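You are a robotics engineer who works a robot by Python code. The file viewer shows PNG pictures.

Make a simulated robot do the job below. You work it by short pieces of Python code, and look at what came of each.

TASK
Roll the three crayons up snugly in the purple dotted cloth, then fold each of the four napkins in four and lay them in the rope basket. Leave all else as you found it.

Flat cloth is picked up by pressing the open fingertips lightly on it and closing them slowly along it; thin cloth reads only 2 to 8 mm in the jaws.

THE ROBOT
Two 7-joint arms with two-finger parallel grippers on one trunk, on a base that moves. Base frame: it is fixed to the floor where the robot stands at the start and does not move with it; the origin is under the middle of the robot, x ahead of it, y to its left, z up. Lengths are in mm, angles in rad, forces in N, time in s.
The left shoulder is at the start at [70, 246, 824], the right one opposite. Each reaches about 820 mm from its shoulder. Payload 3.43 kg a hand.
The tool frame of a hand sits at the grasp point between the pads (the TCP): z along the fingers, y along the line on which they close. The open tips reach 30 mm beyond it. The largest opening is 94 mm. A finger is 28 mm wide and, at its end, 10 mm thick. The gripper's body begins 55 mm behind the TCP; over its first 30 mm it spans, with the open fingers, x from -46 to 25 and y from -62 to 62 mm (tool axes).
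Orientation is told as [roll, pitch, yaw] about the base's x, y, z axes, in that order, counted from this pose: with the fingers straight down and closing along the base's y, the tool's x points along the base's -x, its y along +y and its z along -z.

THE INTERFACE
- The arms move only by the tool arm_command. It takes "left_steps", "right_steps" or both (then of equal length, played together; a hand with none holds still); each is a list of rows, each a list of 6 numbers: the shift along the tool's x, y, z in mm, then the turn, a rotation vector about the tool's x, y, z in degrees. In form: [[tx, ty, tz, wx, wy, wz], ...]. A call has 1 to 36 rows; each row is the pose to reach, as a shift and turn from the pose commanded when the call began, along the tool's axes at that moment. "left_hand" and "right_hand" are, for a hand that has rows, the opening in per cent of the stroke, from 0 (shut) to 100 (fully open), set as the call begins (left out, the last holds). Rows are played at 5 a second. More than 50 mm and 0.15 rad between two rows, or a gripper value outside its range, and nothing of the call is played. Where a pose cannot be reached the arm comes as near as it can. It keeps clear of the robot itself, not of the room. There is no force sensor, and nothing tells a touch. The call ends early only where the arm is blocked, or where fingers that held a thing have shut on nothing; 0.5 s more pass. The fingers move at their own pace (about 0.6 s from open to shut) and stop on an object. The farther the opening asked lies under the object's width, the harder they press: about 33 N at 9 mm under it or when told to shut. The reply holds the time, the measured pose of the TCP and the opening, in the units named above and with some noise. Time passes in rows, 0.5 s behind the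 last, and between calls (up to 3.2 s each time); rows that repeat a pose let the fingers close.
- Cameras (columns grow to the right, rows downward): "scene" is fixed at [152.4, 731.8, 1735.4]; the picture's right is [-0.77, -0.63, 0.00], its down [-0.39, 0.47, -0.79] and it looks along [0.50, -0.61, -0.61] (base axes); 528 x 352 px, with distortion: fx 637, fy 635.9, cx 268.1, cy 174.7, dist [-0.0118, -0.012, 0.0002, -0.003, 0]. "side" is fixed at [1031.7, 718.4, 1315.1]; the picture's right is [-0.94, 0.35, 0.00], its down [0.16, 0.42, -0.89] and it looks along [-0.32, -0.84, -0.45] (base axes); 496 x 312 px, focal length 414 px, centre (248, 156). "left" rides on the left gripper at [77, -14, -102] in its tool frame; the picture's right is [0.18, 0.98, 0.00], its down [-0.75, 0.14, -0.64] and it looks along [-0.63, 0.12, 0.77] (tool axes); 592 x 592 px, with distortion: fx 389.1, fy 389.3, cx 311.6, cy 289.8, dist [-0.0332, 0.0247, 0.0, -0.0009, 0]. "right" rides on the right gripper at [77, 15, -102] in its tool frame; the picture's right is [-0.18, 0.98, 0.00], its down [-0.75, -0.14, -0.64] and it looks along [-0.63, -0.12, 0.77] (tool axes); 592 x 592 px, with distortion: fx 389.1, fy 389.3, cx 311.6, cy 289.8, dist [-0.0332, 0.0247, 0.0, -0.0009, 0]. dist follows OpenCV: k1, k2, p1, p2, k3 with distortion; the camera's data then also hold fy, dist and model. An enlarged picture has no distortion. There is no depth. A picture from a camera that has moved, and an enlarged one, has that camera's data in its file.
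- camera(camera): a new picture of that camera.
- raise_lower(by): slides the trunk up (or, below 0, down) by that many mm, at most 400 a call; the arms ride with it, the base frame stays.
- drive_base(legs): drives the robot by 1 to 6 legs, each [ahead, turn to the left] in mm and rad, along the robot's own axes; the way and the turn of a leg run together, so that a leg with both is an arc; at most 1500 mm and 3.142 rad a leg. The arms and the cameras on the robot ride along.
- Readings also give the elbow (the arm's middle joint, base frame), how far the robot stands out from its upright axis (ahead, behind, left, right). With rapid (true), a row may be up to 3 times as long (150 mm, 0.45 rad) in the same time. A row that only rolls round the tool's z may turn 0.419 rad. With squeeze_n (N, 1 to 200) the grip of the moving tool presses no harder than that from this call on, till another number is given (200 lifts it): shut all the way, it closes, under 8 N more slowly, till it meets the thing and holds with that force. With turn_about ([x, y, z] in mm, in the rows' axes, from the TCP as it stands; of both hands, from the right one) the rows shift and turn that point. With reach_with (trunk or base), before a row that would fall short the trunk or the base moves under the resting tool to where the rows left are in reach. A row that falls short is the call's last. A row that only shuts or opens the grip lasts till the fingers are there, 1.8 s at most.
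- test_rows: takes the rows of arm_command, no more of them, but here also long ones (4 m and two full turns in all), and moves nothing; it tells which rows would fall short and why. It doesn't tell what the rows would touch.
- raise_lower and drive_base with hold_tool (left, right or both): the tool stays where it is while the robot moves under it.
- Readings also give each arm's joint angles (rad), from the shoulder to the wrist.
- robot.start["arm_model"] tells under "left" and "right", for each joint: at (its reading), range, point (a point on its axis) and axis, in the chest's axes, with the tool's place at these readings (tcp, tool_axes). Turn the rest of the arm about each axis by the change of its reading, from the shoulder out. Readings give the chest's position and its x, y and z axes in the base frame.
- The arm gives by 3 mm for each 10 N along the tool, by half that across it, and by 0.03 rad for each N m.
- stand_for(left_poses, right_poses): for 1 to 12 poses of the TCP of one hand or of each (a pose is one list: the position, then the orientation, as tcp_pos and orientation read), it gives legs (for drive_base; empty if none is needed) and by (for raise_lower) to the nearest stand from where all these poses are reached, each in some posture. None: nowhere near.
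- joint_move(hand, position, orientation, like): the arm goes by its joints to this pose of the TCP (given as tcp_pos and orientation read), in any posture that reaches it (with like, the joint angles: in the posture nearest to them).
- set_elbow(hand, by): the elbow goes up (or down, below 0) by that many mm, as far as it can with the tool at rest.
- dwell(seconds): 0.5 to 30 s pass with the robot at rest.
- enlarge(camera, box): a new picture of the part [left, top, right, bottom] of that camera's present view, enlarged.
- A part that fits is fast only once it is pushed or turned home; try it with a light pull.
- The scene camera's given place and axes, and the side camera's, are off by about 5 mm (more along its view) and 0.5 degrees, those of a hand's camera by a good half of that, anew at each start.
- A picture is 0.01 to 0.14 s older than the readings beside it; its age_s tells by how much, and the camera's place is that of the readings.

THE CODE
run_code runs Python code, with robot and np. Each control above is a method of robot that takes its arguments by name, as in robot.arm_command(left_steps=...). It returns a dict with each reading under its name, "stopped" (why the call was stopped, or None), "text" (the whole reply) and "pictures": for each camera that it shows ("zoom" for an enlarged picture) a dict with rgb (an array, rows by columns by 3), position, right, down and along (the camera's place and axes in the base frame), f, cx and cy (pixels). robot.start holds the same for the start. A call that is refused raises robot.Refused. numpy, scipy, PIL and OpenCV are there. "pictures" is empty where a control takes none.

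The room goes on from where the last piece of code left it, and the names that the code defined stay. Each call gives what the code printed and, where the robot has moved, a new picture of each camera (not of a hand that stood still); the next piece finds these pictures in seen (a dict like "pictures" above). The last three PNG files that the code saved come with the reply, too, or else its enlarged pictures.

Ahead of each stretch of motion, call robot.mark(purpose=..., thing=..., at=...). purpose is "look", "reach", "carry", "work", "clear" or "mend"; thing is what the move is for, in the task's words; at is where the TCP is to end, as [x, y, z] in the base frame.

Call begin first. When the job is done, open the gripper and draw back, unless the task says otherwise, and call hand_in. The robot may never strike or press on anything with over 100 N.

Request:
begin()

```text
The code runs in /workdir/runs/start0.
clock: 0.0
left_tcp_pos: [427.7, 195.9, 947.1]
left_orientation: [0.0, 0.0, 0.0]
left_opening: 93.9
left_joint angles: [2.646, 0.698, 1.101, 1.6, 0.079, -2.334, 1.681]
left_elbow: [195.0, 412.0, 1027.0]
right_tcp_pos: [376.9, -194.0, 1022.9]
right_orientation: [0.0, -0.002, 0.002]
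right_opening: 93.9
right_joint angles: [2.796, 0.648, 1.122, 1.497, 0.468, -2.669, 1.953]
right_elbow: [166.0, -400.0, 1052.0]
trunk travel left (down, up): [-404.0, 436.0]
robot x, y, heading: [0.9, -1.6, 0.003]
stands out: [480.0, 270.0, 490.0, 480.0]
chest position: [0.1, 0.0, 823.6]
chest axes: [[1.0, 0.0, -0.0001], [0.0, 1.0, 0.0], [0.0001, 0.0, 1.0]]
at 0 s; pictures: scene, right, left, side
```

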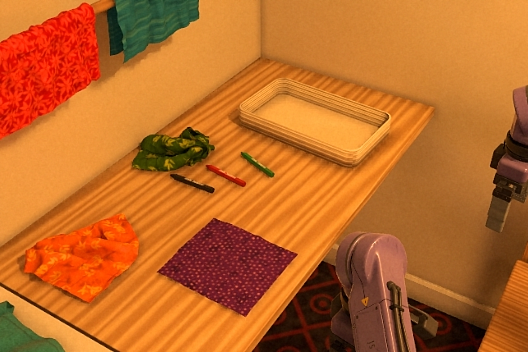

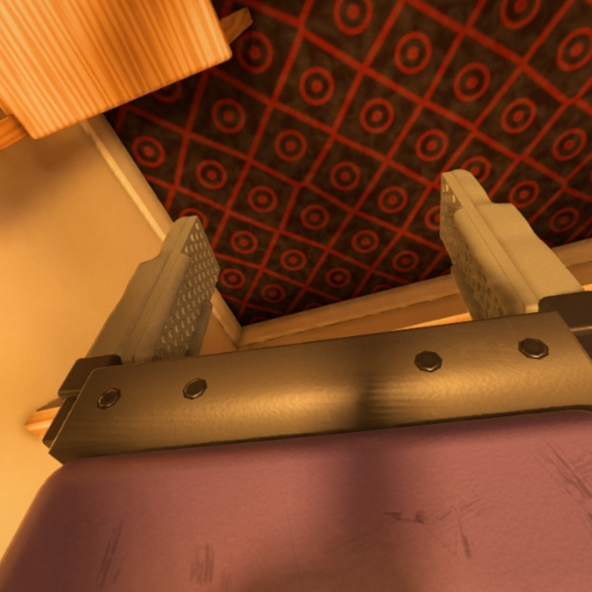

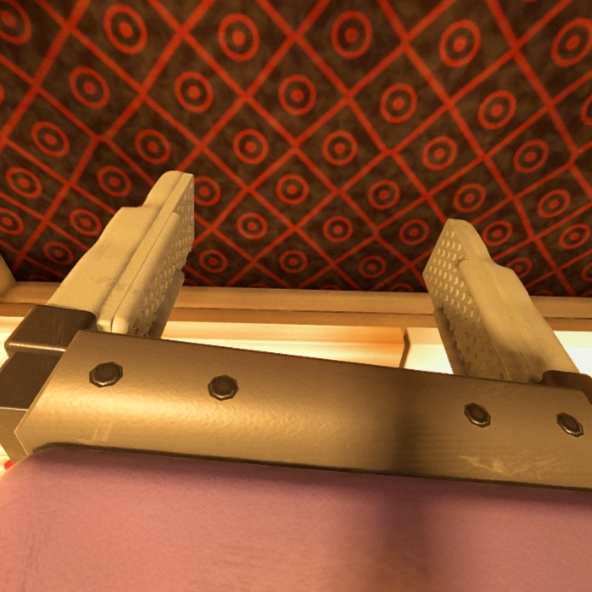

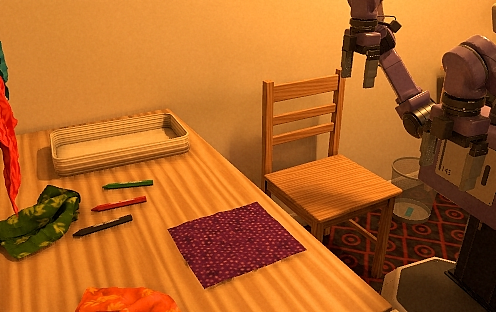

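```python
import numpy as np, cv2
from PIL import Image
print(robot.start.keys())
for k,v in robot.start.items():
    if k not in ('pictures','text'): print(k, v)
for k,v in robot.start['pictures'].items():
    print(k, {a:(b if a!='rgb' else b.shape) for a,b in v.items()})
for c in ('scene','side'):
    im=robot.start['pictures'][c]['rgb']
    Image.fromarray(im).resize((im.shape[1]*3,im.shape[0]*3),Image.LANCZOS).save(c+'3.png')
```

```text
dict_keys(['stopped', 'text', 'clock', 'left_tcp_pos', 'left_orientation', 'left_opening', 'left_joint angles', 'left_elbow', 'right_tcp_pos', 'right_orientation', 'right_opening', 'right_joint angles', 'right_elbow', 'trunk travel left (down, up)', 'robot x, y, heading', 'stands out', 'chest position', 'chest axes', 'pictures', 'arm_model'])
stopped None
clock 0.0
left_tcp_pos [427.7, 195.9, 947.1]
left_orientation [0.0, 0.0, 0.0]
left_opening 93.9
left_joint angles [2.646, 0.698, 1.101, 1.6, 0.079, -2.334, 1.681]
left_elbow [195.0, 412.0, 1027.0]
right_tcp_pos [376.9, -194.0, 1022.9]
right_orientation [0.0, -0.002, 0.002]
right_opening 93.9
right_joint angles [2.796, 0.648, 1.122, 1.497, 0.468, -2.669, 1.953]
right_elbow [166.0, -400.0, 1052.0]
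trunk travel left (down, up) [-404.0, 436.0]
robot x, y, heading [0.9, -1.6, 0.003]
stands out [480.0, 270.0, 490.0, 480.0]
chest position [0.1, 0.0, 823.6]
chest axes [[1.0, 0.0, -0.0001], [0.0, 1.0, 0.0], [0.0001, 0.0, 1.0]]
arm_model {'left': {'at': [2.64557, 0.69866, 1.10113, 1.60117, 0.07871, -2.33368, 1.68023], 'range': [[-1.15192, 2.96706], [-0.40143, 2.56563], [-2.56563, 2.56563], [0.03491, 2.51327], [-2.86234, 2.86234], [-2.86234, 2.86234], [-3.00197, 3.00197]], 'point': [[69.9, 177.1, 0.1], [69.9, 246.3, 0.1], [101.6, 302.1, 58.6], [195.3, 412.2, 203.6], [277.3, 355.6, 252.6], [427.3, 195.9, 313.7], [427.4, 195.9, 258.7]], 'axis': [[0.0, -1.0, 0.0], [-0.8795, 0.0, 0.4759], [-0.3644, -0.6432, -0.6735], [0.6458, 0.3465, -0.6804], [-0.6596, 0.702, -0.2685], [-0.8612, 0.0943, 0.4994], [-0.0009, -0.0001, 1.0]], 'slides': [False, False, False, False, False, False, False], 'tcp': [427.5, 195.9, 123.7], 'tool_axes': [[-1.0, -0.0002, -0.0009], [-0.0002, 1.0, 0.0002], [0.0009, 0.0001, -1.0]]}, 'right': {'at': [2.79637, 0.64734, 1.12155, 1.49802, 0.46845, -2.66896, 1.95372], 'range': [[-1.15192, 2.96706], [-0.40143, 2.56563], [-2.56563, 2.56563], [0.03491, 2.51327], [-2.86234, 2.86234], [-2.86234, 2.86234], [-3.00197, 3.00197]], 'point': [[69.9, -177.1, 0.1], [69.9, -246.3, 0.1], [93.4, -298.7, 65.3], [165.6, -399.6, 228.2], [237.6, -347.0, 294.4], [376.5, -194.0, 389.4], [376.6, -194.0, 334.4]], 'axis': [[0.0, -1.0, 0.0], [0.9411, 0.0, -0.3382], [0.2698, -0.6031, 0.7506], [-0.7591, 0.3464, 0.5511], [0.6104, 0.6728, 0.418], [0.8035, 0.3245, -0.4991], [0.0015, -0.0006, -1.0]], 'slides': [False, False, False, False, False, False, False], 'tcp': [376.8, -194.1, 199.4], 'tool_axes': [[-1.0, -0.0016, -0.0015], [-0.0016, 1.0, -0.0006], [0.0015, -0.0006, -1.0]]}}
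scene {'position': array([ 152.4,  731.8, 1735.4]), 'right': array([-0.773 , -0.6344,  0.    ]), 'down': array([-0.3877,  0.4724, -0.7915]), 'along': array([ 0.5021, -0.6118, -0.6112]), 'f': 637.0, 'cx': 268.1, 'cy': 174.7, 'fy': 635.9, 'dist': array([-0.0118, -0.012 ,  0.0002, -0.003 ,  0.    ]), 'model': 'radial', 'age_s': 0.119, 'rgb': (352, 528, 3)}
right {'position': array([ 298.6, -180.1, 1124.9]), 'right': array([ 1.812e-01,  9.834e-01, -3.000e-04]), 'down': array([ 0.753 , -0.1385,  0.6433]), 'along': array([ 0.6327, -0.1167, -0.7656]), 'f': 389.1, 'cx': 311.6, 'cy': 289.8, 'fy': 389.3, 'dist': array([-0.0332,  0.0247,  0.    , -0.0009,  0.    ]), 'model': 'radial', 'age_s': 0.118, 'rgb': (592, 592, 3)}
left {'position': array([ 349.9,  182. , 1049. ]), 'right': array([-1.860e-01,  9.826e-01,  1.000e-04]), 'down': array([0.7526, 0.1424, 0.6428]), 'along': array([ 0.6316,  0.1196, -0.7661]), 'f': 389.1, 'cx': 311.6, 'cy': 289.8, 'fy': 389.3, 'dist': array([-0.0332,  0.0247,  0.    , -0.0009,  0.    ]), 'model': 'radial', 'age_s': 0.137, 'rgb': (592, 592, 3)}
side {'position': array([1031.7,  718.4, 1315.1]), 'right': array([-0.9353,  0.354 ,  0.    ]), 'down': array([ 0.1583,  0.4182, -0.8945]), 'along': array([-0.3166, -0.8366, -0.4471]), 'f': 413.8, 'cx': 248.0, 'cy': 156.0, 'age_s': 0.114, 'rgb': (312, 496, 3)}
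at 0 s; pictures: scene3.png, side3.png
```

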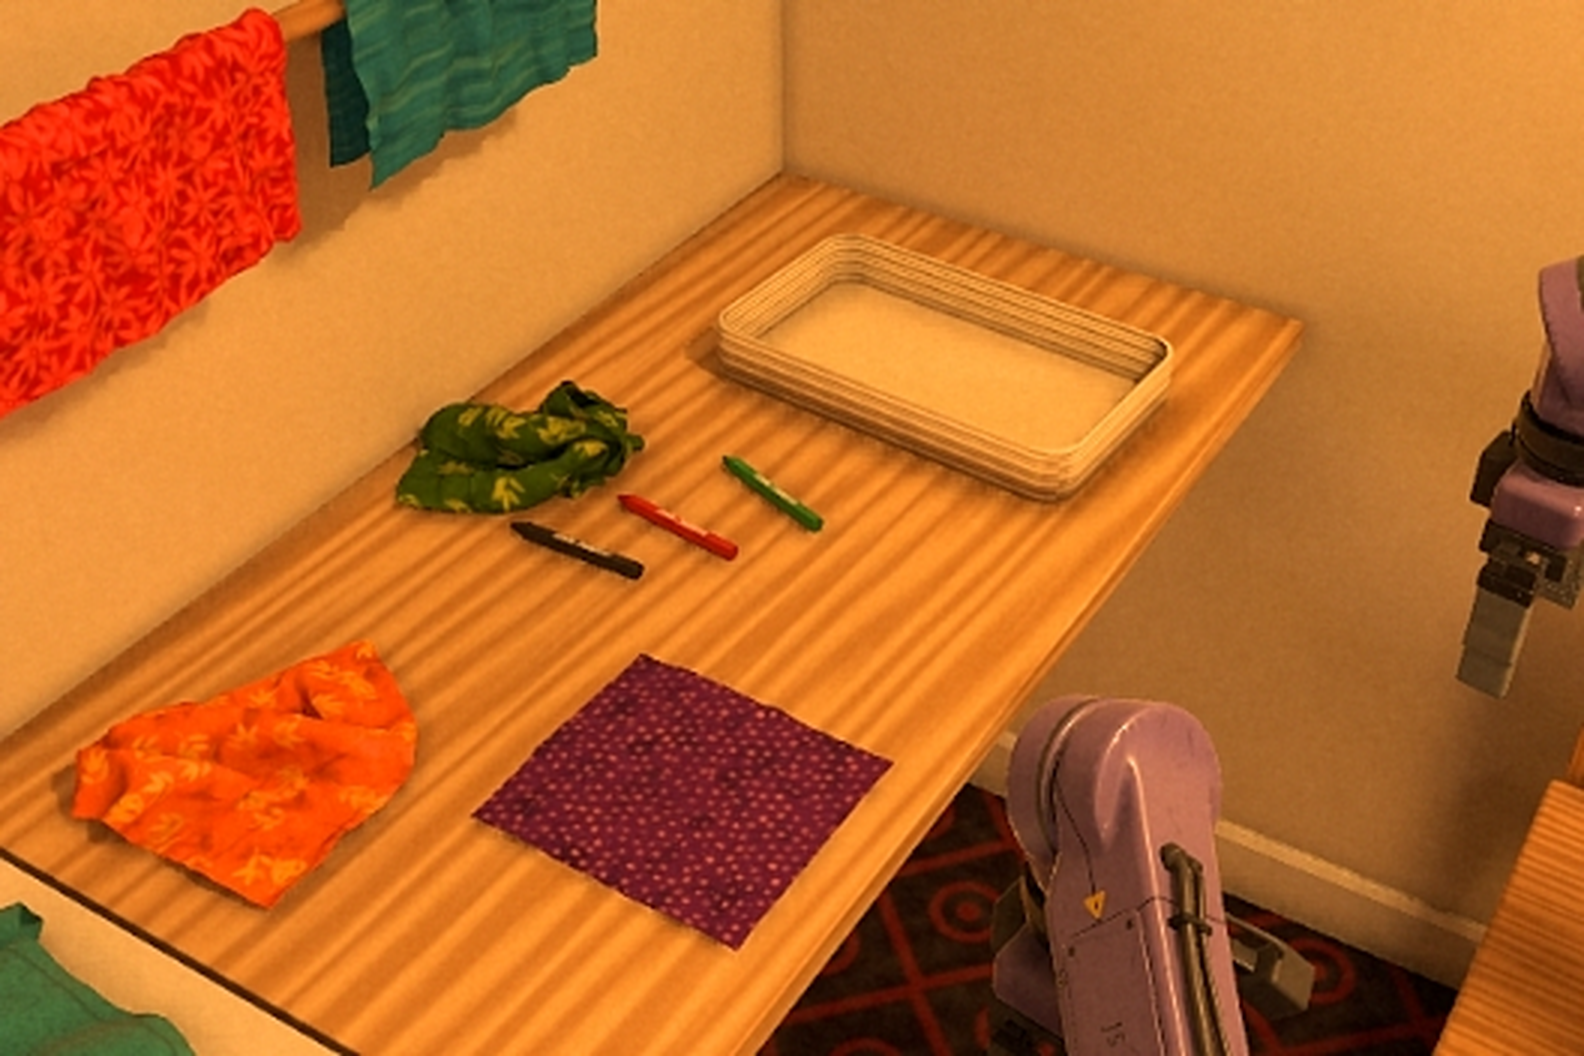

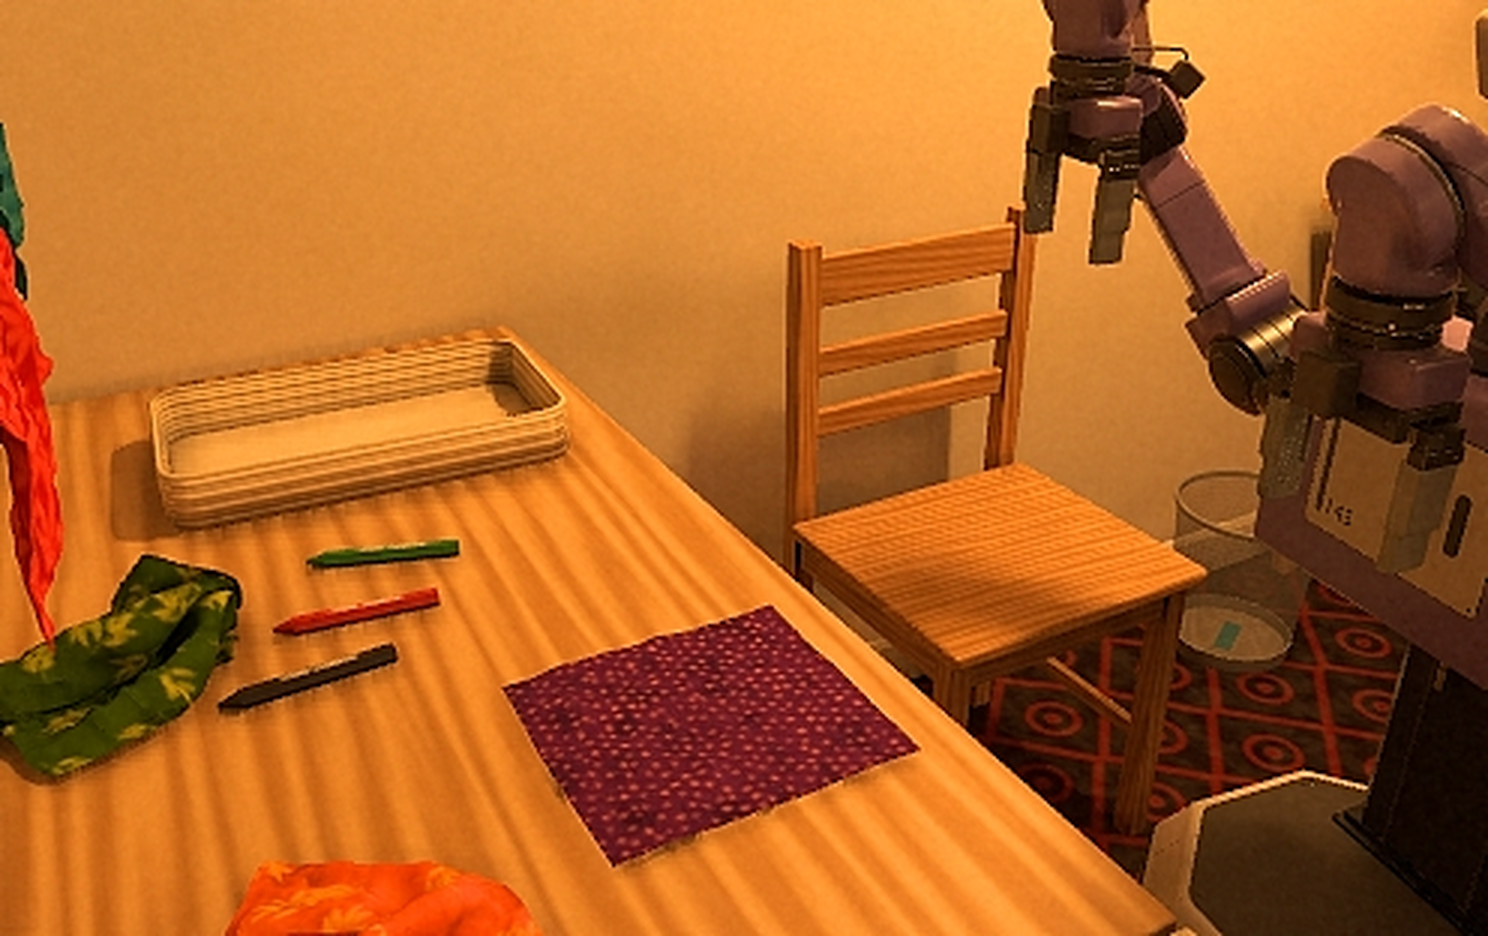

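```python
def sv(p,name): Image.fromarray(p['rgb']).save(name)
r=robot.enlarge(camera='scene',box=[0,0,220,150]); print(r['text']); z=r['pictures']['zoom']; print({a:(b if a!='rgb' else b.shape) for a,b in z.items()}); sv(z,'a.png')
r=robot.enlarge(camera='scene',box=[0,200,200,352]); sv(r['pictures']['zoom'],'b.png')
r=robot.enlarge(camera='scene',box=[120,110,290,210]); sv(r['pictures']['zoom'],'c.png')
```

```text
2.35 times; it has an f, cx and cy of its own
{'position': array([ 152.4,  731.8, 1735.4]), 'right': array([-0.773 , -0.6344,  0.    ]), 'down': array([-0.3877,  0.4724, -0.7915]), 'along': array([ 0.5021, -0.6118, -0.6112]), 'f': 1499.0, 'cx': 634.6, 'cy': 412.3, 'age_s': 0.119, 'rgb': (354, 528, 3)}
at 0 s; pictures: a.png, b.png, c.png
```

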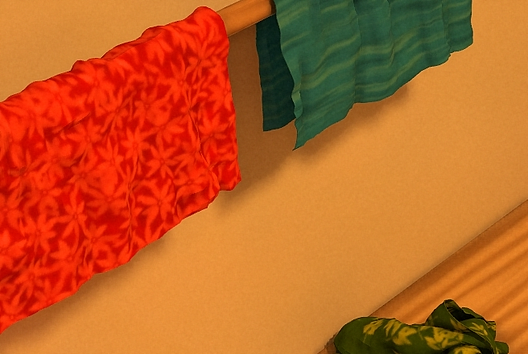

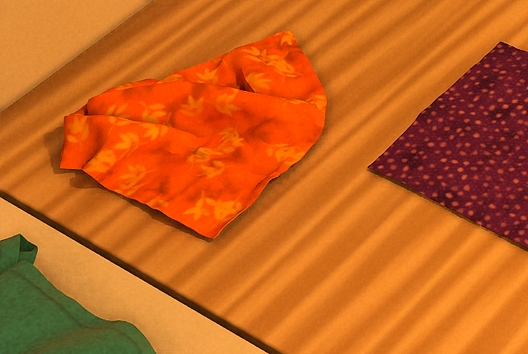

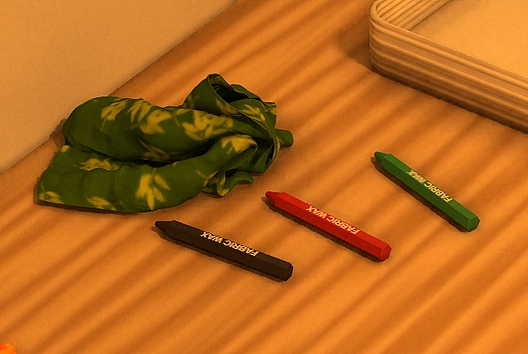

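```python
S0=robot.start['pictures']
def ray(p,u,v):
    fx=p['f']; fy=p.get('fy',fx)
    if 'dist' in p and p['dist'] is not None:
        K=np.array([[fx,0,p['cx']],[0,fy,p['cy']],[0,0,1.]])
        xy=cv2.undistortPoints(np.array([[[u,v]]],float),K,np.array(p['dist'],float))[0,0]
    else: xy=((u-p['cx'])/fx,(v-p['cy'])/fy)
    d=xy[0]*np.array(p['right'])+xy[1]*np.array(p['down'])+np.array(p['along'])
    return np.array(p['position'],float), d/np.linalg.norm(d)
def onz(p,u,v,z):
    o,d=ray(p,u,v); return o+d*(z-o[2])/d[2]
def tri(*obs):
    A=np.zeros((3,3)); b=np.zeros(3); R=[]
    for p,u,v in obs:
        o,d=ray(p,u,v); M=np.eye(3)-np.outer(d,d); A+=M; b+=M@o; R.append((o,M))
    X=np.linalg.solve(A,b)
    return X.round(1), [round(float(np.linalg.norm(M@(X-o))),1) for o,M in R]
def proj(p,X):
    X=np.atleast_2d(np.array(X,float))-p['position']
    x=X@p['right']/(X@p['along']); y=X@p['down']/(X@p['along'])
    if 'dist' in p and p['dist'] is not None:
        k1,k2,p1,p2,k3=p['dist']; r2=x*x+y*y; s=1+k1*r2+k2*r2**2+k3*r2**3
        x,y=x*s+2*p1*x*y+p2*(r2+2*x*x), y*s+p1*(r2+2*y*y)+2*p2*x*y
    return np.stack([p['f']*x+p['cx'],p.get('fy',p['f'])*y+p['cy']],-1)
sc,sd=S0['scene'],S0['side']
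def t3(a,b): return tri((sc,(a[0]+.5)/3-.5,(a[1]+.5)/3-.5),(sd,(b[0]+.5)/3-.5,(b[1]+.5)/3-.5))
print('purple',t3((641,653),(502,688)),t3((893,763),(772,605)),t3((739,950),(920,749)),t3((472,816),(614,866)))
print('black',t3((512,526),(220,707)),t3((641,572),(397,654)))
print('red',t3((619,497),(275,630)),t3((736,552),(439,597)))
print('green',t3((724,459),(307,564)),t3((820,524),(459,548)))
print('table corner',t3((1303,322),(505,328)))
```

```text
purple (array([937.3, -28.5, 773.3]), [0.9, 0.9]) (array([716.6, -53.5, 777.7]), [0.1, 0.1]) (array([689.8, 143.6, 777.7]), [1.0, 1.0]) (array([908.8, 170.6, 775.1]), [1.9, 1.9])
black (array([1127.8,  -76.7,  773.1]), [0.7, 0.7]) (array([1003.4,  -98.7,  773.7]), [1.4, 1.4])
red (array([1087.3, -161.2,  774.4]), [0.2, 0.2]) (array([ 962. , -166.4,  774.1]), [0.8, 0.8])
green (array([1058.5, -261.5,  771.3]), [0.3, 0.3]) (array([ 933.9, -239.6,  773.7]), [0.1, 0.1])
table corner (array([ 785.4, -802.1,  761.8]), [1.9, 1.9])
at 0 s; pictures: none, as the robot has not moved
```

```python
def ortho(p,z,x0,x1,y0,y1,s=1.0,grid=100):
    # image: up = +x, left = +y
    xs=np.arange(x1,x0,-1/s); ys=np.arange(y1,y0,-1/s)
    X,Y=np.meshgrid(xs,ys,indexing='ij')
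    P=np.stack([X.ravel(),Y.ravel(),np.full(X.size,z)],-1)
    uv=proj(p,P).astype(np.float32)
    beh=((P-p['position'])@p['along'])<=1
    uv[beh]=-100
    im=cv2.remap(p['rgb'],uv[:,0].reshape(X.shape),uv[:,1].reshape(X.shape),cv2.INTER_CUBIC)
    im=np.ascontiguousarray(im)
    if grid:
        ov=im.copy()
        for x in np.arange(np.ceil(x0/grid)*grid,x1,grid):
            r=int(round((x1-x)*s)); cv2.line(ov,(0,r),(im.shape[1],r),(255,255,255),1); cv2.putText(im,str(int(x)),(2,r-2),0,0.4,(0,255,255),1); cv2.putText(ov,str(int(x)),(2,r-2),0,0.4,(0,255,255),1)
        for y in np.arange(np.ceil(y0/grid)*grid,y1,grid):
            c=int(round((y1-y)*s)); cv2.line(ov,(c,0),(c,im.shape[0]),(255,255,255),1); cv2.putText(im,str(int(y)),(c+2,12),0,0.4,(0,255,255),1); cv2.putText(ov,str(int(y)),(c+2,12),0,0.4,(0,255,255),1)
        im=cv2.addWeighted(im,0.7,ov,0.3,0)
    return im
def save(im,n): Image.fromarray(im).save(n)
save(ortho(sc,770,500,1500,-900,700,0.9),'a.png'); save(ortho(sd,770,500,1500,-900,700,0.9),'b.png')
```

```text
at 0 s; pictures: a.png, b.png
```

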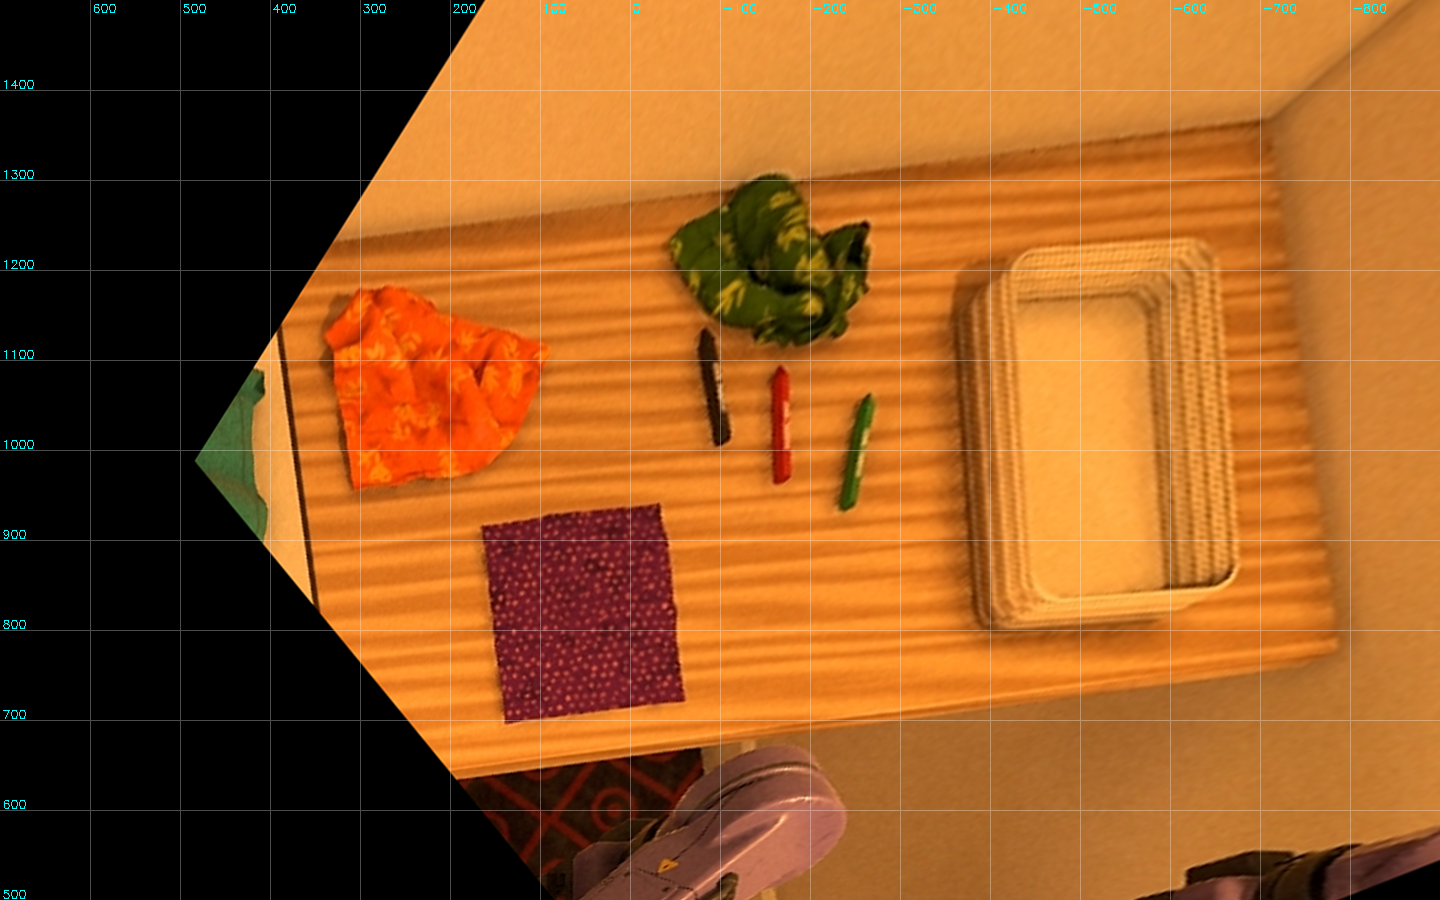

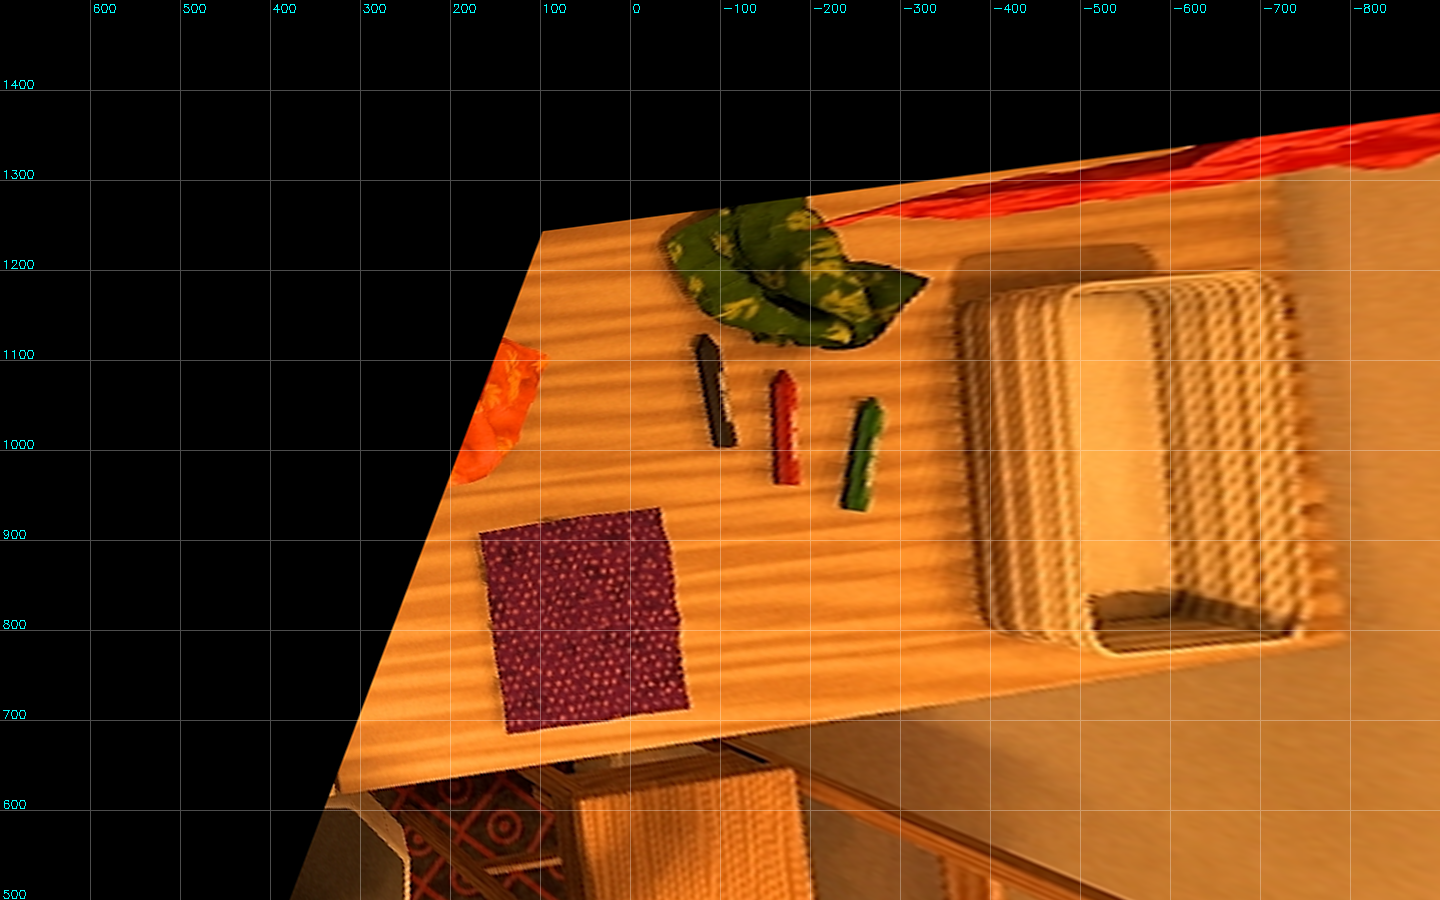

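```python
r=robot.enlarge(camera='side',box=[0,20,140,260]); za=r['pictures']['zoom']; sv(za,'a.png'); print(za['rgb'].shape)
print('red corner',t3((297,238),(50,365)), t3((297,238),(52,370)))
print('teal',t3((372,188),(25,225)),t3((331,167),(28,295)),t3((597,58),(25,225)),t3((372,188),(28,295)))
print('basket rim',t3((719,322),(163,478)),t3((1172,350),(515,340)),t3((1062,458),(566,405)),t3((850,237),(152,400)))
for uv in [(795,525),(1018,462),(1205,572),(955,665)]:
    print('chair seat',onz(sd,uv[0]/3,uv[1]/3,450).round())
print('chair',t3((1555,782),(795,525)),t3((1555,782),(1018,462)))
for uv in [(1305,772),(1160,828),(1200,800),(1145,900)]:
    print('base',[onz(sd,uv[0]/3,uv[1]/3,z).round() for z in (200,250,300)])
```

```text
(312, 496, 3)
red corner (array([1152.1,   60.1, 1089.2]), [3.2, 3.2]) (array([1152.3,   60. , 1087.7]), [4.5, 4.5])
teal (array([1149. ,   -1.9, 1125.5]), [17.2, 17.2]) (array([1163.5,   14.4, 1116.4]), [7.6, 7.6]) (array([1209.8, -292.3, 1078.5]), [7.9, 7.9]) (array([1165.5,  -17.4, 1097.6]), [2.3, 2.3])
basket rim (array([1165.8, -378. ,  815. ]), [2.5, 2.5]) (array([ 811. , -583.4,  826. ]), [1.5, 1.5]) (array([ 799. , -388.3,  823.8]), [3.2, 3.2]) (array([1185.4, -596.5,  803.8]), [3.6, 3.6])
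chair seat [ 415. -704.  450.]
chair seat [   8. -767.  450.]
chair seat [ -47. -392.  450.]
chair seat [ 370. -324.  450.]
chair (array([ 413.8, -706.3,  446.4]), [4.0, 4.0]) (array([ 338.2, -322.7,  745.4]), [31.9, 31.9])
base [array([-141., -243.,  200.]), array([ -88., -200.,  250.]), array([ -36., -157.,  300.])]
base [array([ 110., -223.,  200.]), array([ 151., -181.,  250.]), array([ 192., -139.,  300.])]
base [array([  28., -248.,  200.]), array([  73., -205.,  250.]), array([ 118., -161.,  300.])]
base [array([ 203., -130.,  200.]), array([240., -92., 250.]), array([277., -54., 300.])]
at 0 s; pictures: a.png
```

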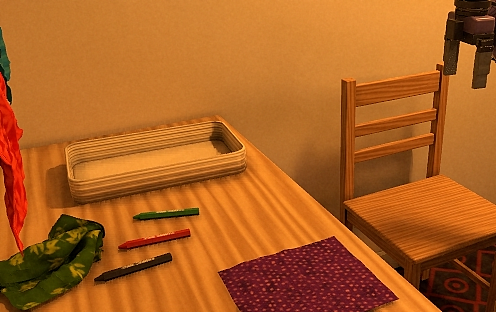

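```python
from scipy.spatial.transform import Rotation as Rot, Slerp
from scipy.interpolate import CubicSpline, PchipInterpolator
TH=0.132
RT=Rot.from_euler('z',TH).as_matrix()
def T2B(p): return RT@np.array(p,float)
def B2T(p): return RT.T@np.array(p,float)
R0=np.diag([-1.,1,-1])
def rpy2R(o): return Rot.from_euler('xyz',o).as_matrix()@R0
def R2rpy(R): return Rot.from_matrix(R@R0.T).as_euler('xyz')
def ori(yaw=0,fwd=0,left=0):
    "tool orientation in base axes; yaw about vertical (deg, table frame), then hand body leans to +u by fwd, to +v by left"
    return RT@Rot.from_euler('y',fwd,degrees=True).as_matrix()@Rot.from_euler('x',-left,degrees=True).as_matrix()@Rot.from_euler('z',yaw,degrees=True).as_matrix()@R0
AM=robot.start['arm_model']
def fk(hand,q,full=False):
    m=AM[hand]; R=np.eye(3); t=np.zeros(3); pts=[]; axs=[]
    for i in range(7):
        p=np.array(m['point'][i]); a=np.array(m['axis'][i]); a=a/np.linalg.norm(a)
        pts.append(R@p+t); axs.append(R@a)
        Ri=Rot.from_rotvec(a*(q[i]-m['at'][i])).as_matrix()
        t=R@(p-Ri@p)+t; R=R@Ri
    P=R@np.array(m['tcp'])+t; Rt=R@np.array(m['tool_axes']).T
    return (P,Rt,np.array(pts),np.array(axs)) if full else (P,Rt)
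def ik(hand,P,R,q0,it=150,qref=None):
    q=np.array(q0,float); rg=np.array(AM[hand]['range'])
    for k in range(it):
        p,r,pts,axs=fk(hand,q,True)
        e=np.r_[(P-p)/300,Rot.from_matrix(R@r.T).as_rotvec()]
        J=np.array([np.r_[np.cross(axs[i],p-pts[i])/300,axs[i]] for i in range(7)]).T
        Ji=J.T@np.linalg.inv(J@J.T+1e-3*np.eye(6))
        mid=rg.mean(1) if qref is None else qref
        dq=Ji@e+(np.eye(7)-Ji@J)@(0.1*(mid-q))*(k<it-20)
        dq*=min(1,0.3/np.abs(dq).max()); q=np.clip(q+dq,rg[:,0]+.02,rg[:,1]-.02)
    return q,np.linalg.norm(e[:3])*300,np.linalg.norm(e[3:]),pts
for h in ('left','right'): print(fk(h,robot.start[h+'_joint angles']))
def pose6(pT,R): return list(map(float,T2B(pT)))+list(map(float,R2rpy(R)))
L=[pose6([720,0,800],ori(-90,-40,15)),pose6([900,0,800],ori(-90,45,15)),pose6([1086,88,800],ori(0,-15,0)),pose6([1150,100,1150],ori(0,-70,0))]
Rr=[pose6([720,-100,800],ori(90,-40,-15)),pose6([900,-100,800],ori(90,45,-15)),pose6([1044,-227,800],ori(0,0,0)),pose6([1160,-305,820],ori(0,-25,0)),pose6([917,-611,820],ori(0,0,0))]
r=robot.stand_for(left_poses=L,right_poses=Rr); print(r)
print(ori(-90)[:,0],ori(90)[:,0],ori(0,30,0)[:,2],ori(0,0,30)[:,2])
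```

```text
(array([427.61720935, 195.88179484, 124.04983852]), array([[-9.99998485e-01, -1.30182034e-03,  1.47856159e-03],
       [-1.30177006e-03,  9.99999181e-01,  5.68754471e-05],
       [-1.47861440e-03,  1.55130685e-04, -9.99999315e-01]]))
(array([ 376.99929426, -194.36803501,  199.64222237]), array([[-9.99998811e-01, -1.70362670e-03,  2.07015480e-03],
       [-1.70146571e-03,  9.99999824e-01,  6.08837575e-04],
       [-2.07215037e-03,  6.07711318e-04, -9.99998977e-01]]))
{'stopped': None, 'text': 'legs: [[0.0, 0.124], [604.7, 0.0], [0.0, -0.124]]\nby: 400.0', 'legs': [[0.0, 0.124], [604.7, 0.0], [0.0, -0.124]], 'by': 400.0, 'pictures': {}}
[-0.13161701  0.99130064  0.        ] [ 0.13161701 -0.99130064  0.        ] [-0.49565032 -0.0658085  -0.8660254 ] [ 0.0658085  -0.49565032 -0.8660254 ]
at 0 s; pictures: scene, side
```

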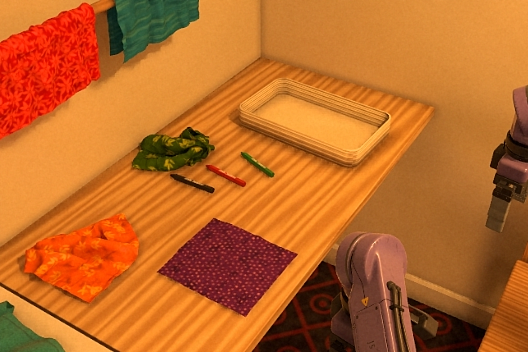

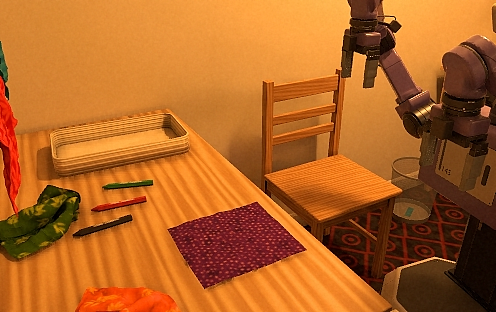

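```python
def chest_pose(pT,R,bu,bv,cz):
    return np.array(pT,float)-np.array([bu,bv,cz]), RT.T@R
tests={'left':[([720,0,800],(-90,-40,15)),([720,0,800],(-90,40,15)),([900,0,800],(-90,45,15)),([1000,0,800],(-90,0,0)),([1086,88,800],(0,-15,0)),([1150,100,1100],(0,-70,0)),([720,-150,800],(-90,0,15))],
 'right':[([720,-100,800],(90,-40,-15)),([720,-100,800],(90,40,-15)),([900,-100,800],(90,45,-15)),([1044,-227,800],(0,0,0)),([1160,-305,820],(0,-25,0)),([917,-611,820],(0,0,0)),([1020,-611,820],(0,-15,10))]}
for bu in (400,470):
  for cz in (950,1080,1200):
    print('bu',bu,'cz',cz)
    for h in tests:
        for p,o in tests[h]:
            P,R=chest_pose(p,ori(*o),bu,-50,cz)
            q,ep,er,pts=ik(h,P,R,AM[h]['at'],qref=np.array([1.2,0.9,0.5,1.5,0,-1,0.5]))
            print('  ',h[0],p,o,'err %.0f %.2f'%(ep,er),q.round(2),'elbow',(pts[3]+[bu,-50,cz]).round())
```

```text
40, 15) err 0 0.00 [ 1.67  0.56  1.06  1.87 -0.42 -1.37 -0.15] elbow [ 729.  329. 1091.]
   l [900, 0, 800] (-90, 45, 15) err 0 0.00 [ 1.54  0.11  1.01  0.8   0.16 -2.06 -0.27] elbow [ 760.  205. 1055.]
   l [1000, 0, 800] (-90, 0, 0) err 0 0.00 [ 1.78  0.06  0.84  1.03 -0.6  -1.31 -0.46] elbow [ 758.  191. 1122.]
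   l [1086, 88, 800] (0, -15, 0) err 0 0.00 [ 1.86  0.02  0.44  0.92 -0.41 -0.91  0.72] elbow [ 755.  189. 1136.]
   l [1150, 100, 1100] (0, -70, 0) err 0 0.00 [ 2.03  0.51  1.14  1.39 -2.08 -0.92  1.6 ] elbow [ 714.  314. 1187.]
   l [720, -150, 800] (-90, 0, 15) err 0 0.00 [ 1.81  0.09  1.12  1.95 -1.31 -0.97  0.52] elbow [ 755.  196. 1137.]
   r [720, -100, 800] (90, -40, -15) err 26 0.06 [ 1.57  0.6   0.95  2.49 -2.36 -1.66  1.08] elbow [ 723. -439. 1062.]
   r [720, -100, 800] (90, 40, -15) err 0 0.00 [ 1.67  0.56  1.06  1.87 -0.42 -1.37 -0.15] elbow [ 729. -429. 1091.]
   r [900, -100, 800] (90, 45, -15) err 0 0.00 [ 1.54  0.12  1.01  0.8   0.16 -2.06 -0.27] elbow [ 760. -305. 1055.]
   r [1044, -227, 800] (0, 0, 0) err 0 0.00 [ 1.85  0.13  0.52  0.93 -0.28 -1.24  0.71] elbow [ 755. -320. 1134.]
   r [1160, -305, 820] (0, -25, 0) err 0 0.00 [ 1.7   0.15  0.45  0.56 -0.33 -0.89  0.38] elbow [ 759. -326. 1090.]
   r [917, -611, 820] (0, 0, 0) err 0 0.00 [ 2.17  1.01  0.34  1.19 -0.6  -1.29  0.19] elbow [ 621. -535. 1149.]
   r [1020, -611, 820] (0, -15, 10) err 0 0.00 [ 1.98  0.76  0.32  0.96 -0.6  -0.91  0.12] elbow [ 679. -489. 1140.]
bu 400 cz 1200
   l [720, 0, 800] (-90, -40, 15) err 0 0.00 [ 1.34  0.46  0.77  2.25 -2.7  -1.54  1.18] elbow [ 726.  306. 1117.]
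   l [720, 0, 800] (-90, 40, 15) err 0 0.00 [ 1.44  0.43  0.96  1.62 -0.54 -1.22 -0.36] elbow [ 739.  295. 1147.]
   l [900, 0, 800] (-90, 45, 15) err 13 0.02 [ 1.14 -0.21  0.66  0.05  0.49 -2.24 -0.44] elbow [ 736.  146. 1094.]
   l [1000, 0, 800] (-90, 0, 0) err 0 0.00 [ 1.52 -0.09  0.69  0.74 -0.57 -1.15 -0.62] elbow [ 755.  153. 1161.]
   l [1086, 88, 800] (0, -15, 0) err 0 0.00 [ 1.49 -0.07  0.37  0.55 -0.35 -0.85  0.61] elbow [ 754.  164. 1148.]
   l [1150, 100, 1100] (0, -70, 0) err 0 0.00 [ 1.71  0.55  1.28  1.42 -2.45 -0.95  1.77] elbow [ 730.  324. 1227.]
   l [720, -150, 800] (-90, 0, 15) err 0 0.00 [ 1.5   0.03  0.99  1.76 -1.62 -0.89  0.53] elbow [ 758.  179. 1164.]
   r [720, -100, 800] (90, -40, -15) err 0 0.00 [ 1.34  0.46  0.77  2.25 -2.7  -1.54  1.18] elbow [ 726. -406. 1117.]
   r [720, -100, 800] (90, 40, -15) err 0 0.00 [ 1.44  0.43  0.96  1.62 -0.54 -1.22 -0.36] elbow [ 739. -395. 1147.]
   r [900, -100, 800] (90, 45, -15) err 11 0.01 [ 1.3  -0.09  0.64  0.42  0.39 -1.98 -0.55] elbow [ 719. -224. 1069.]
   r [1044, -227, 800] (0, 0, 0) err 0 0.00 [ 1.5   0.02  0.46  0.58 -0.24 -1.16  0.59] elbow [ 757. -290. 1152.]
   r [1160, -305, 820] (0, -25, 0) err 22 0.02 [ 1.42  0.13  0.48  0.4  -0.37 -0.74  0.3 ] elbow [ 740. -297. 1092.]
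   r [917, -611, 820] (0, 0, 0) err 0 0.00 [ 1.74  0.9   0.43  0.98 -0.49 -1.03 -0.01] elbow [ 662. -515. 1206.]
   r [1020, -611, 820] (0, -15, 10) err 0 0.00 [ 1.56  0.66  0.42  0.67 -0.44 -0.77 -0.04] elbow [ 705. -465. 1171.]
bu 470 cz 950
   l [720, 0, 800] (-90, -40, 15) err 197 0.50 [ 2.2   0.77  1.26  2.49 -1.61 -1.63  1.16] elbow [ 728.  379. 1076.]
   l [720, 0, 800] (-90, 40, 15) err 0 0.00 [ 1.91  0.73  1.22  2.22 -0.26 -1.44  0.14] elbow [ 765.  368. 1018.]
   l [900, 0, 800] (-90, 45, 15) err 0 0.00 [ 1.83  0.42  1.14  1.42  0.13 -1.94 -0.02] elbow [ 809.  289. 1010.]
   l [1000, 0, 800] (-90, 0, 0) err 0 0.00 [ 2.07  0.29  1.03  1.48 -0.59 -1.51 -0.15] elbow [ 797.  254. 1073.]
   l [1086, 88, 800] (0, -15, 0) err 0 0.00 [ 2.31  0.18  0.52  1.44 -0.49 -0.99  0.92] elbow [ 769.  234. 1125.]
   l [1150, 100, 1100] (0, -70, 0) err 0 0.00 [ 2.43  0.54  1.03  1.53 -1.68 -1.01  1.49] elbow [ 722.  323. 1139.]
   l [720, -150, 800] (-90, 0, 15) err 0 0.00 [ 2.15  0.13  1.35  2.16 -0.94 -1.07  0.64] elbow [ 786.  205. 1105.]
   r [720, -100, 800] (90, -40, -15) err 197 0.50 [ 2.2   0.78  1.26  2.49 -1.61 -1.63  1.16] elbow [ 729. -479. 1076.]
   r [720, -100, 800] (90, 40, -15) err 0 0.00 [ 1.91  0.73  1.22  2.22 -0.26 -1.44  0.14] elbow [ 765. -468. 1018.]
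   r [900, -100, 800] (90, 45, -15) err 0 0.00 [ 1.83  0.42  1.14  1.42  0.13 -1.94 -0.02] elbow [ 809. -389. 1010.]
   r [1044, -227, 800] (0, 0, 0) err 0 0.00 [ 2.29  0.32  0.57  1.43 -0.33 -1.32  0.91] elbow [ 768. -371. 1115.]
   r [1160, -305, 820] (0, -25, 0) err 0 0.00 [ 2.25  0.34  0.44  1.25 -0.56 -0.87  0.64] elbow [ 772. -382. 1103.]
   r [917, -611, 820] (0, 0, 0) err 0 0.00 [ 2.09  1.51  1.19  1.52 -0.82 -2.11  0.73] elbow [ 586. -583.  963.]
   r [1020, -611, 820] (0, -15, 10) err 0 0.00 [ 2.34  1.24  0.73  1.39 -1.09 -1.5   0.54] elbow [ 636. -564. 1012.]
bu 470 cz 1080
   l [720, 0, 800] (-90, -40, 15) err 72 0.18 [ 1.55  0.41  0.86  2.49 -2.25 -1.98  1.44] elbow [ 814.  290. 1056.]
   l [720, 0, 800] (-90, 40, 15) err 0 0.00 [ 1.67  0.63  1.04  2.11 -0.59 -1.21 -0.05] elbow [ 789.  346. 1090.]
   l [900, 0, 800] (-90, 45, 15) err 0 0.00 [ 1.61  0.34  1.06  1.3  -0.07 -1.75 -0.25] elbow [ 822.  269. 1076.]
   l [1000, 0, 800] (-90, 0, 0) err 0 0.00 [ 1.87  0.22  0.9   1.44 -0.81 -1.23 -0.22] elbow [ 820.  235. 1148.]
   l [1086, 88, 800] (0, -15, 0) err 0 0.00 [ 2.1   0.03  0.34  1.39 -0.5  -0.65  0.82] elbow [ 804.  194. 1201.]
   l [1150, 100, 1100] (0, -70, 0) err 0 0.00 [ 2.    0.7   1.28  1.73 -2.12 -1.17  1.72] elbow [ 761.  361. 1173.]
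   l [720, -150, 800] (-90, 0, 15) err 0 0.00 [ 1.71  0.08  1.2   2.11 -1.47 -1.12  0.83] elbow [ 829.  191. 1109.]
   r [720, -100, 800] (90, -40, -15) err 72 0.18 [ 1.55  0.41  0.86  2.49 -2.25 -1.98  1.44] elbow [ 814. -390. 1056.]
   r [720, -100, 800] (90, 40, -15) err 0 0.00 [ 1.67  0.63  1.04  2.11 -0.59 -1.21 -0.05] elbow [ 789. -446. 1090.]
   r [900, -100, 800] (90, 45, -15) err 0 0.00 [ 1.61  0.34  1.06  1.3  -0.07 -1.75 -0.25] elbow [ 822. -369. 1076.]
   r [1044, -227, 800] (0, 0, 0) err 0 0.00 [ 2.06  0.23  0.47  1.4  -0.44 -1.01  0.82] elbow [ 804. -350. 1190.]
   r [1160, -305, 820] (0, -25, 0) err 0 0.00 [ 2.03  0.24  0.29  1.21 -0.55 -0.56  0.55] elbow [ 806. -356. 1181.]
   r [917, -611, 820] (0, 0, 0) err 0 0.00 [ 1.91  1.49  1.02  1.51 -1.05 -1.62  0.49] elbow [ 590. -583. 1081.]
   r [1020, -611, 820] (0, -15, 10) err 0 0.00 [ 2.31  0.93  0.13  1.37 -0.89 -0.81  0.29] elbow [ 690. -526. 1177.]
bu 470 cz 1200
   l [720, 0, 800] (-90, -40, 15) err 0 0.00 [ 1.28  0.31  0.66  2.33 -2.62 -1.83  1.45] elbow [ 803.  268. 1098.]
   l [720, 0, 800] (-90, 40, 15) err 0 0.00 [ 1.44  0.49  0.92  1.86 -0.73 -1.04 -0.26] elbow [ 801.  312. 1146.]
   l [900, 0, 800] (-90, 45, 15) err 0 0.00 [ 1.37  0.18  0.97  0.98 -0.12 -1.67 -0.47] elbow [ 820.  224. 1125.]
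   l [1000, 0, 800] (-90, 0, 0) err 0 0.00 [ 1.65  0.08  0.75  1.24 -0.88 -0.99 -0.34] elbow [ 831.  199. 1201.]
   l [1086, 88, 800] (0, -15, 0) err 0 0.00 [ 1.79 -0.09  0.21  1.17 -0.44 -0.47  0.72] elbow [ 827.  164. 1234.]
   l [1150, 100, 1100] (0, -70, 0) err 0 0.00 [ 1.69  0.72  1.33  1.76 -2.46 -1.17  1.88] elbow [ 775.  366. 1221.]
   l [720, -150, 800] (-90, 0, 15) err 0 0.00 [ 1.37  0.05  1.05  1.91 -1.81 -1.09  0.79] elbow [ 821.  185. 1127.]
   r [720, -100, 800] (90, -40, -15) err 0 0.00 [ 1.28  0.31  0.66  2.33 -2.62 -1.83  1.45] elbow [ 803. -368. 1098.]
   r [720, -100, 800] (90, 40, -15) err 0 0.00 [ 1.44  0.49  0.92  1.86 -0.73 -1.04 -0.26] elbow [ 801. -412. 1146.]
   r [900, -100, 800] (90, 45, -15) err 0 0.00 [ 1.37  0.18  0.97  0.98 -0.12 -1.67 -0.47] elbow [ 820. -324. 1125.]
   r [1044, -227, 800] (0, 0, 0) err 0 0.00 [ 1.77  0.13  0.4   1.19 -0.45 -0.82  0.71] elbow [ 828. -322. 1229.]
   r [1160, -305, 820] (0, -25, 0) err 0 0.00 [ 1.71  0.16  0.25  0.98 -0.49 -0.4   0.44] elbow [ 828. -335. 1213.]
   r [917, -611, 820] (0, 0, 0) err 0 0.00 [ 2.02  1.13  0.28  1.34 -0.81 -0.94  0.12] elbow [ 671. -554. 1231.]
   r [1020, -611, 820] (0, -15, 10) err 0 0.00 [ 1.88  0.8   0.16  1.18 -0.72 -0.51  0.1 ] elbow [ 744. -500. 1236.]
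at 0 s; pictures: none, as the robot has not moved
```

```python
def show(r,keys=('clock','left_tcp_pos','left_orientation','left_opening','right_tcp_pos','right_orientation','right_opening')):
    print('stopped:',r['stopped']); print(r['text'])
robot.mark(purpose='reach',thing='crayons',at=[797,-140,1290])
r=robot.raise_lower(by=266); print(r['stopped'])
r=robot.drive_base(legs=[[250,-0.05],[172,0.179]]); show(r)
```

```text
None
stopped: None
clock: 7.4
left_tcp_pos: [821.1, 250.3, 1213.2]
left_orientation: [0.0, 0.0, 0.131]
left_opening: 93.9
left_joint angles: [2.644, 0.698, 1.101, 1.6, 0.079, -2.335, 1.681]
left_elbow: [563.0, 435.0, 1293.0]
right_tcp_pos: [821.1, -142.6, 1288.7]
right_orientation: [0.0, -0.002, 0.131]
right_opening: 93.9
right_joint angles: [2.796, 0.648, 1.122, 1.497, 0.468, -2.669, 1.953]
right_elbow: [638.0, -374.0, 1318.0]
trunk travel left (down, up): [-670.0, 170.0]
robot x, y, heading: [422.1, 0.9, 0.132]
stands out: [480.0, 270.0, 490.0, 480.0]
chest position: [422.4, 0.8, 1089.4]
chest axes: [[0.9916, 0.1297, -0.0002], [-0.1297, 0.9916, 0.0], [0.0002, 0.0, 1.0]]
at 7 s; pictures: scene, right, left, side
```

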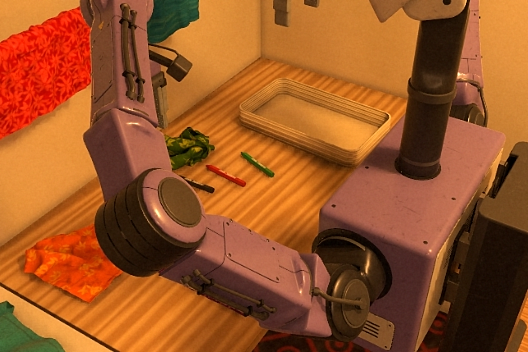

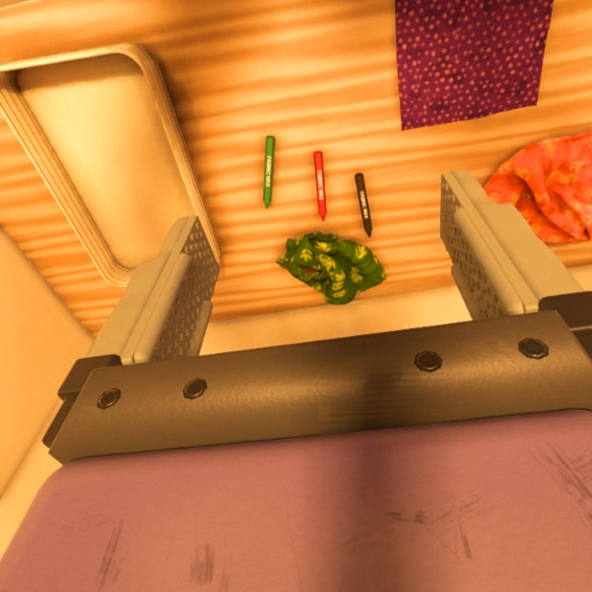

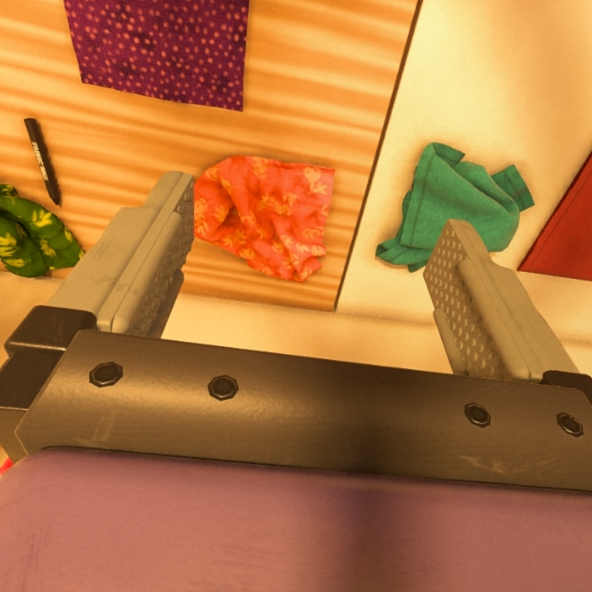

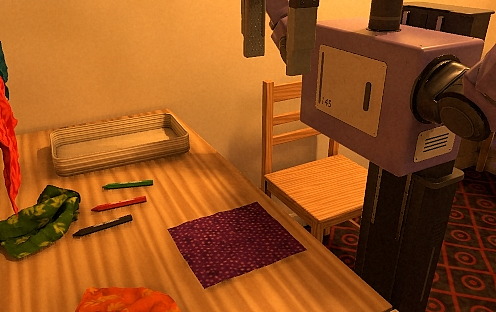

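```python
P1=dict(seen)
z1=robot.enlarge(camera='left',box=[350,90,592,332])['pictures']['zoom']; sv(z1,'a.png')
z2=robot.enlarge(camera='right',box=[230,110,420,310])['pictures']['zoom']; sv(z2,'b.png')
z3=robot.enlarge(camera='left',box=[170,120,350,300])['pictures']['zoom']; sv(z3,'c.png')
```

```text
at 7 s; pictures: a.png, b.png, c.png
```

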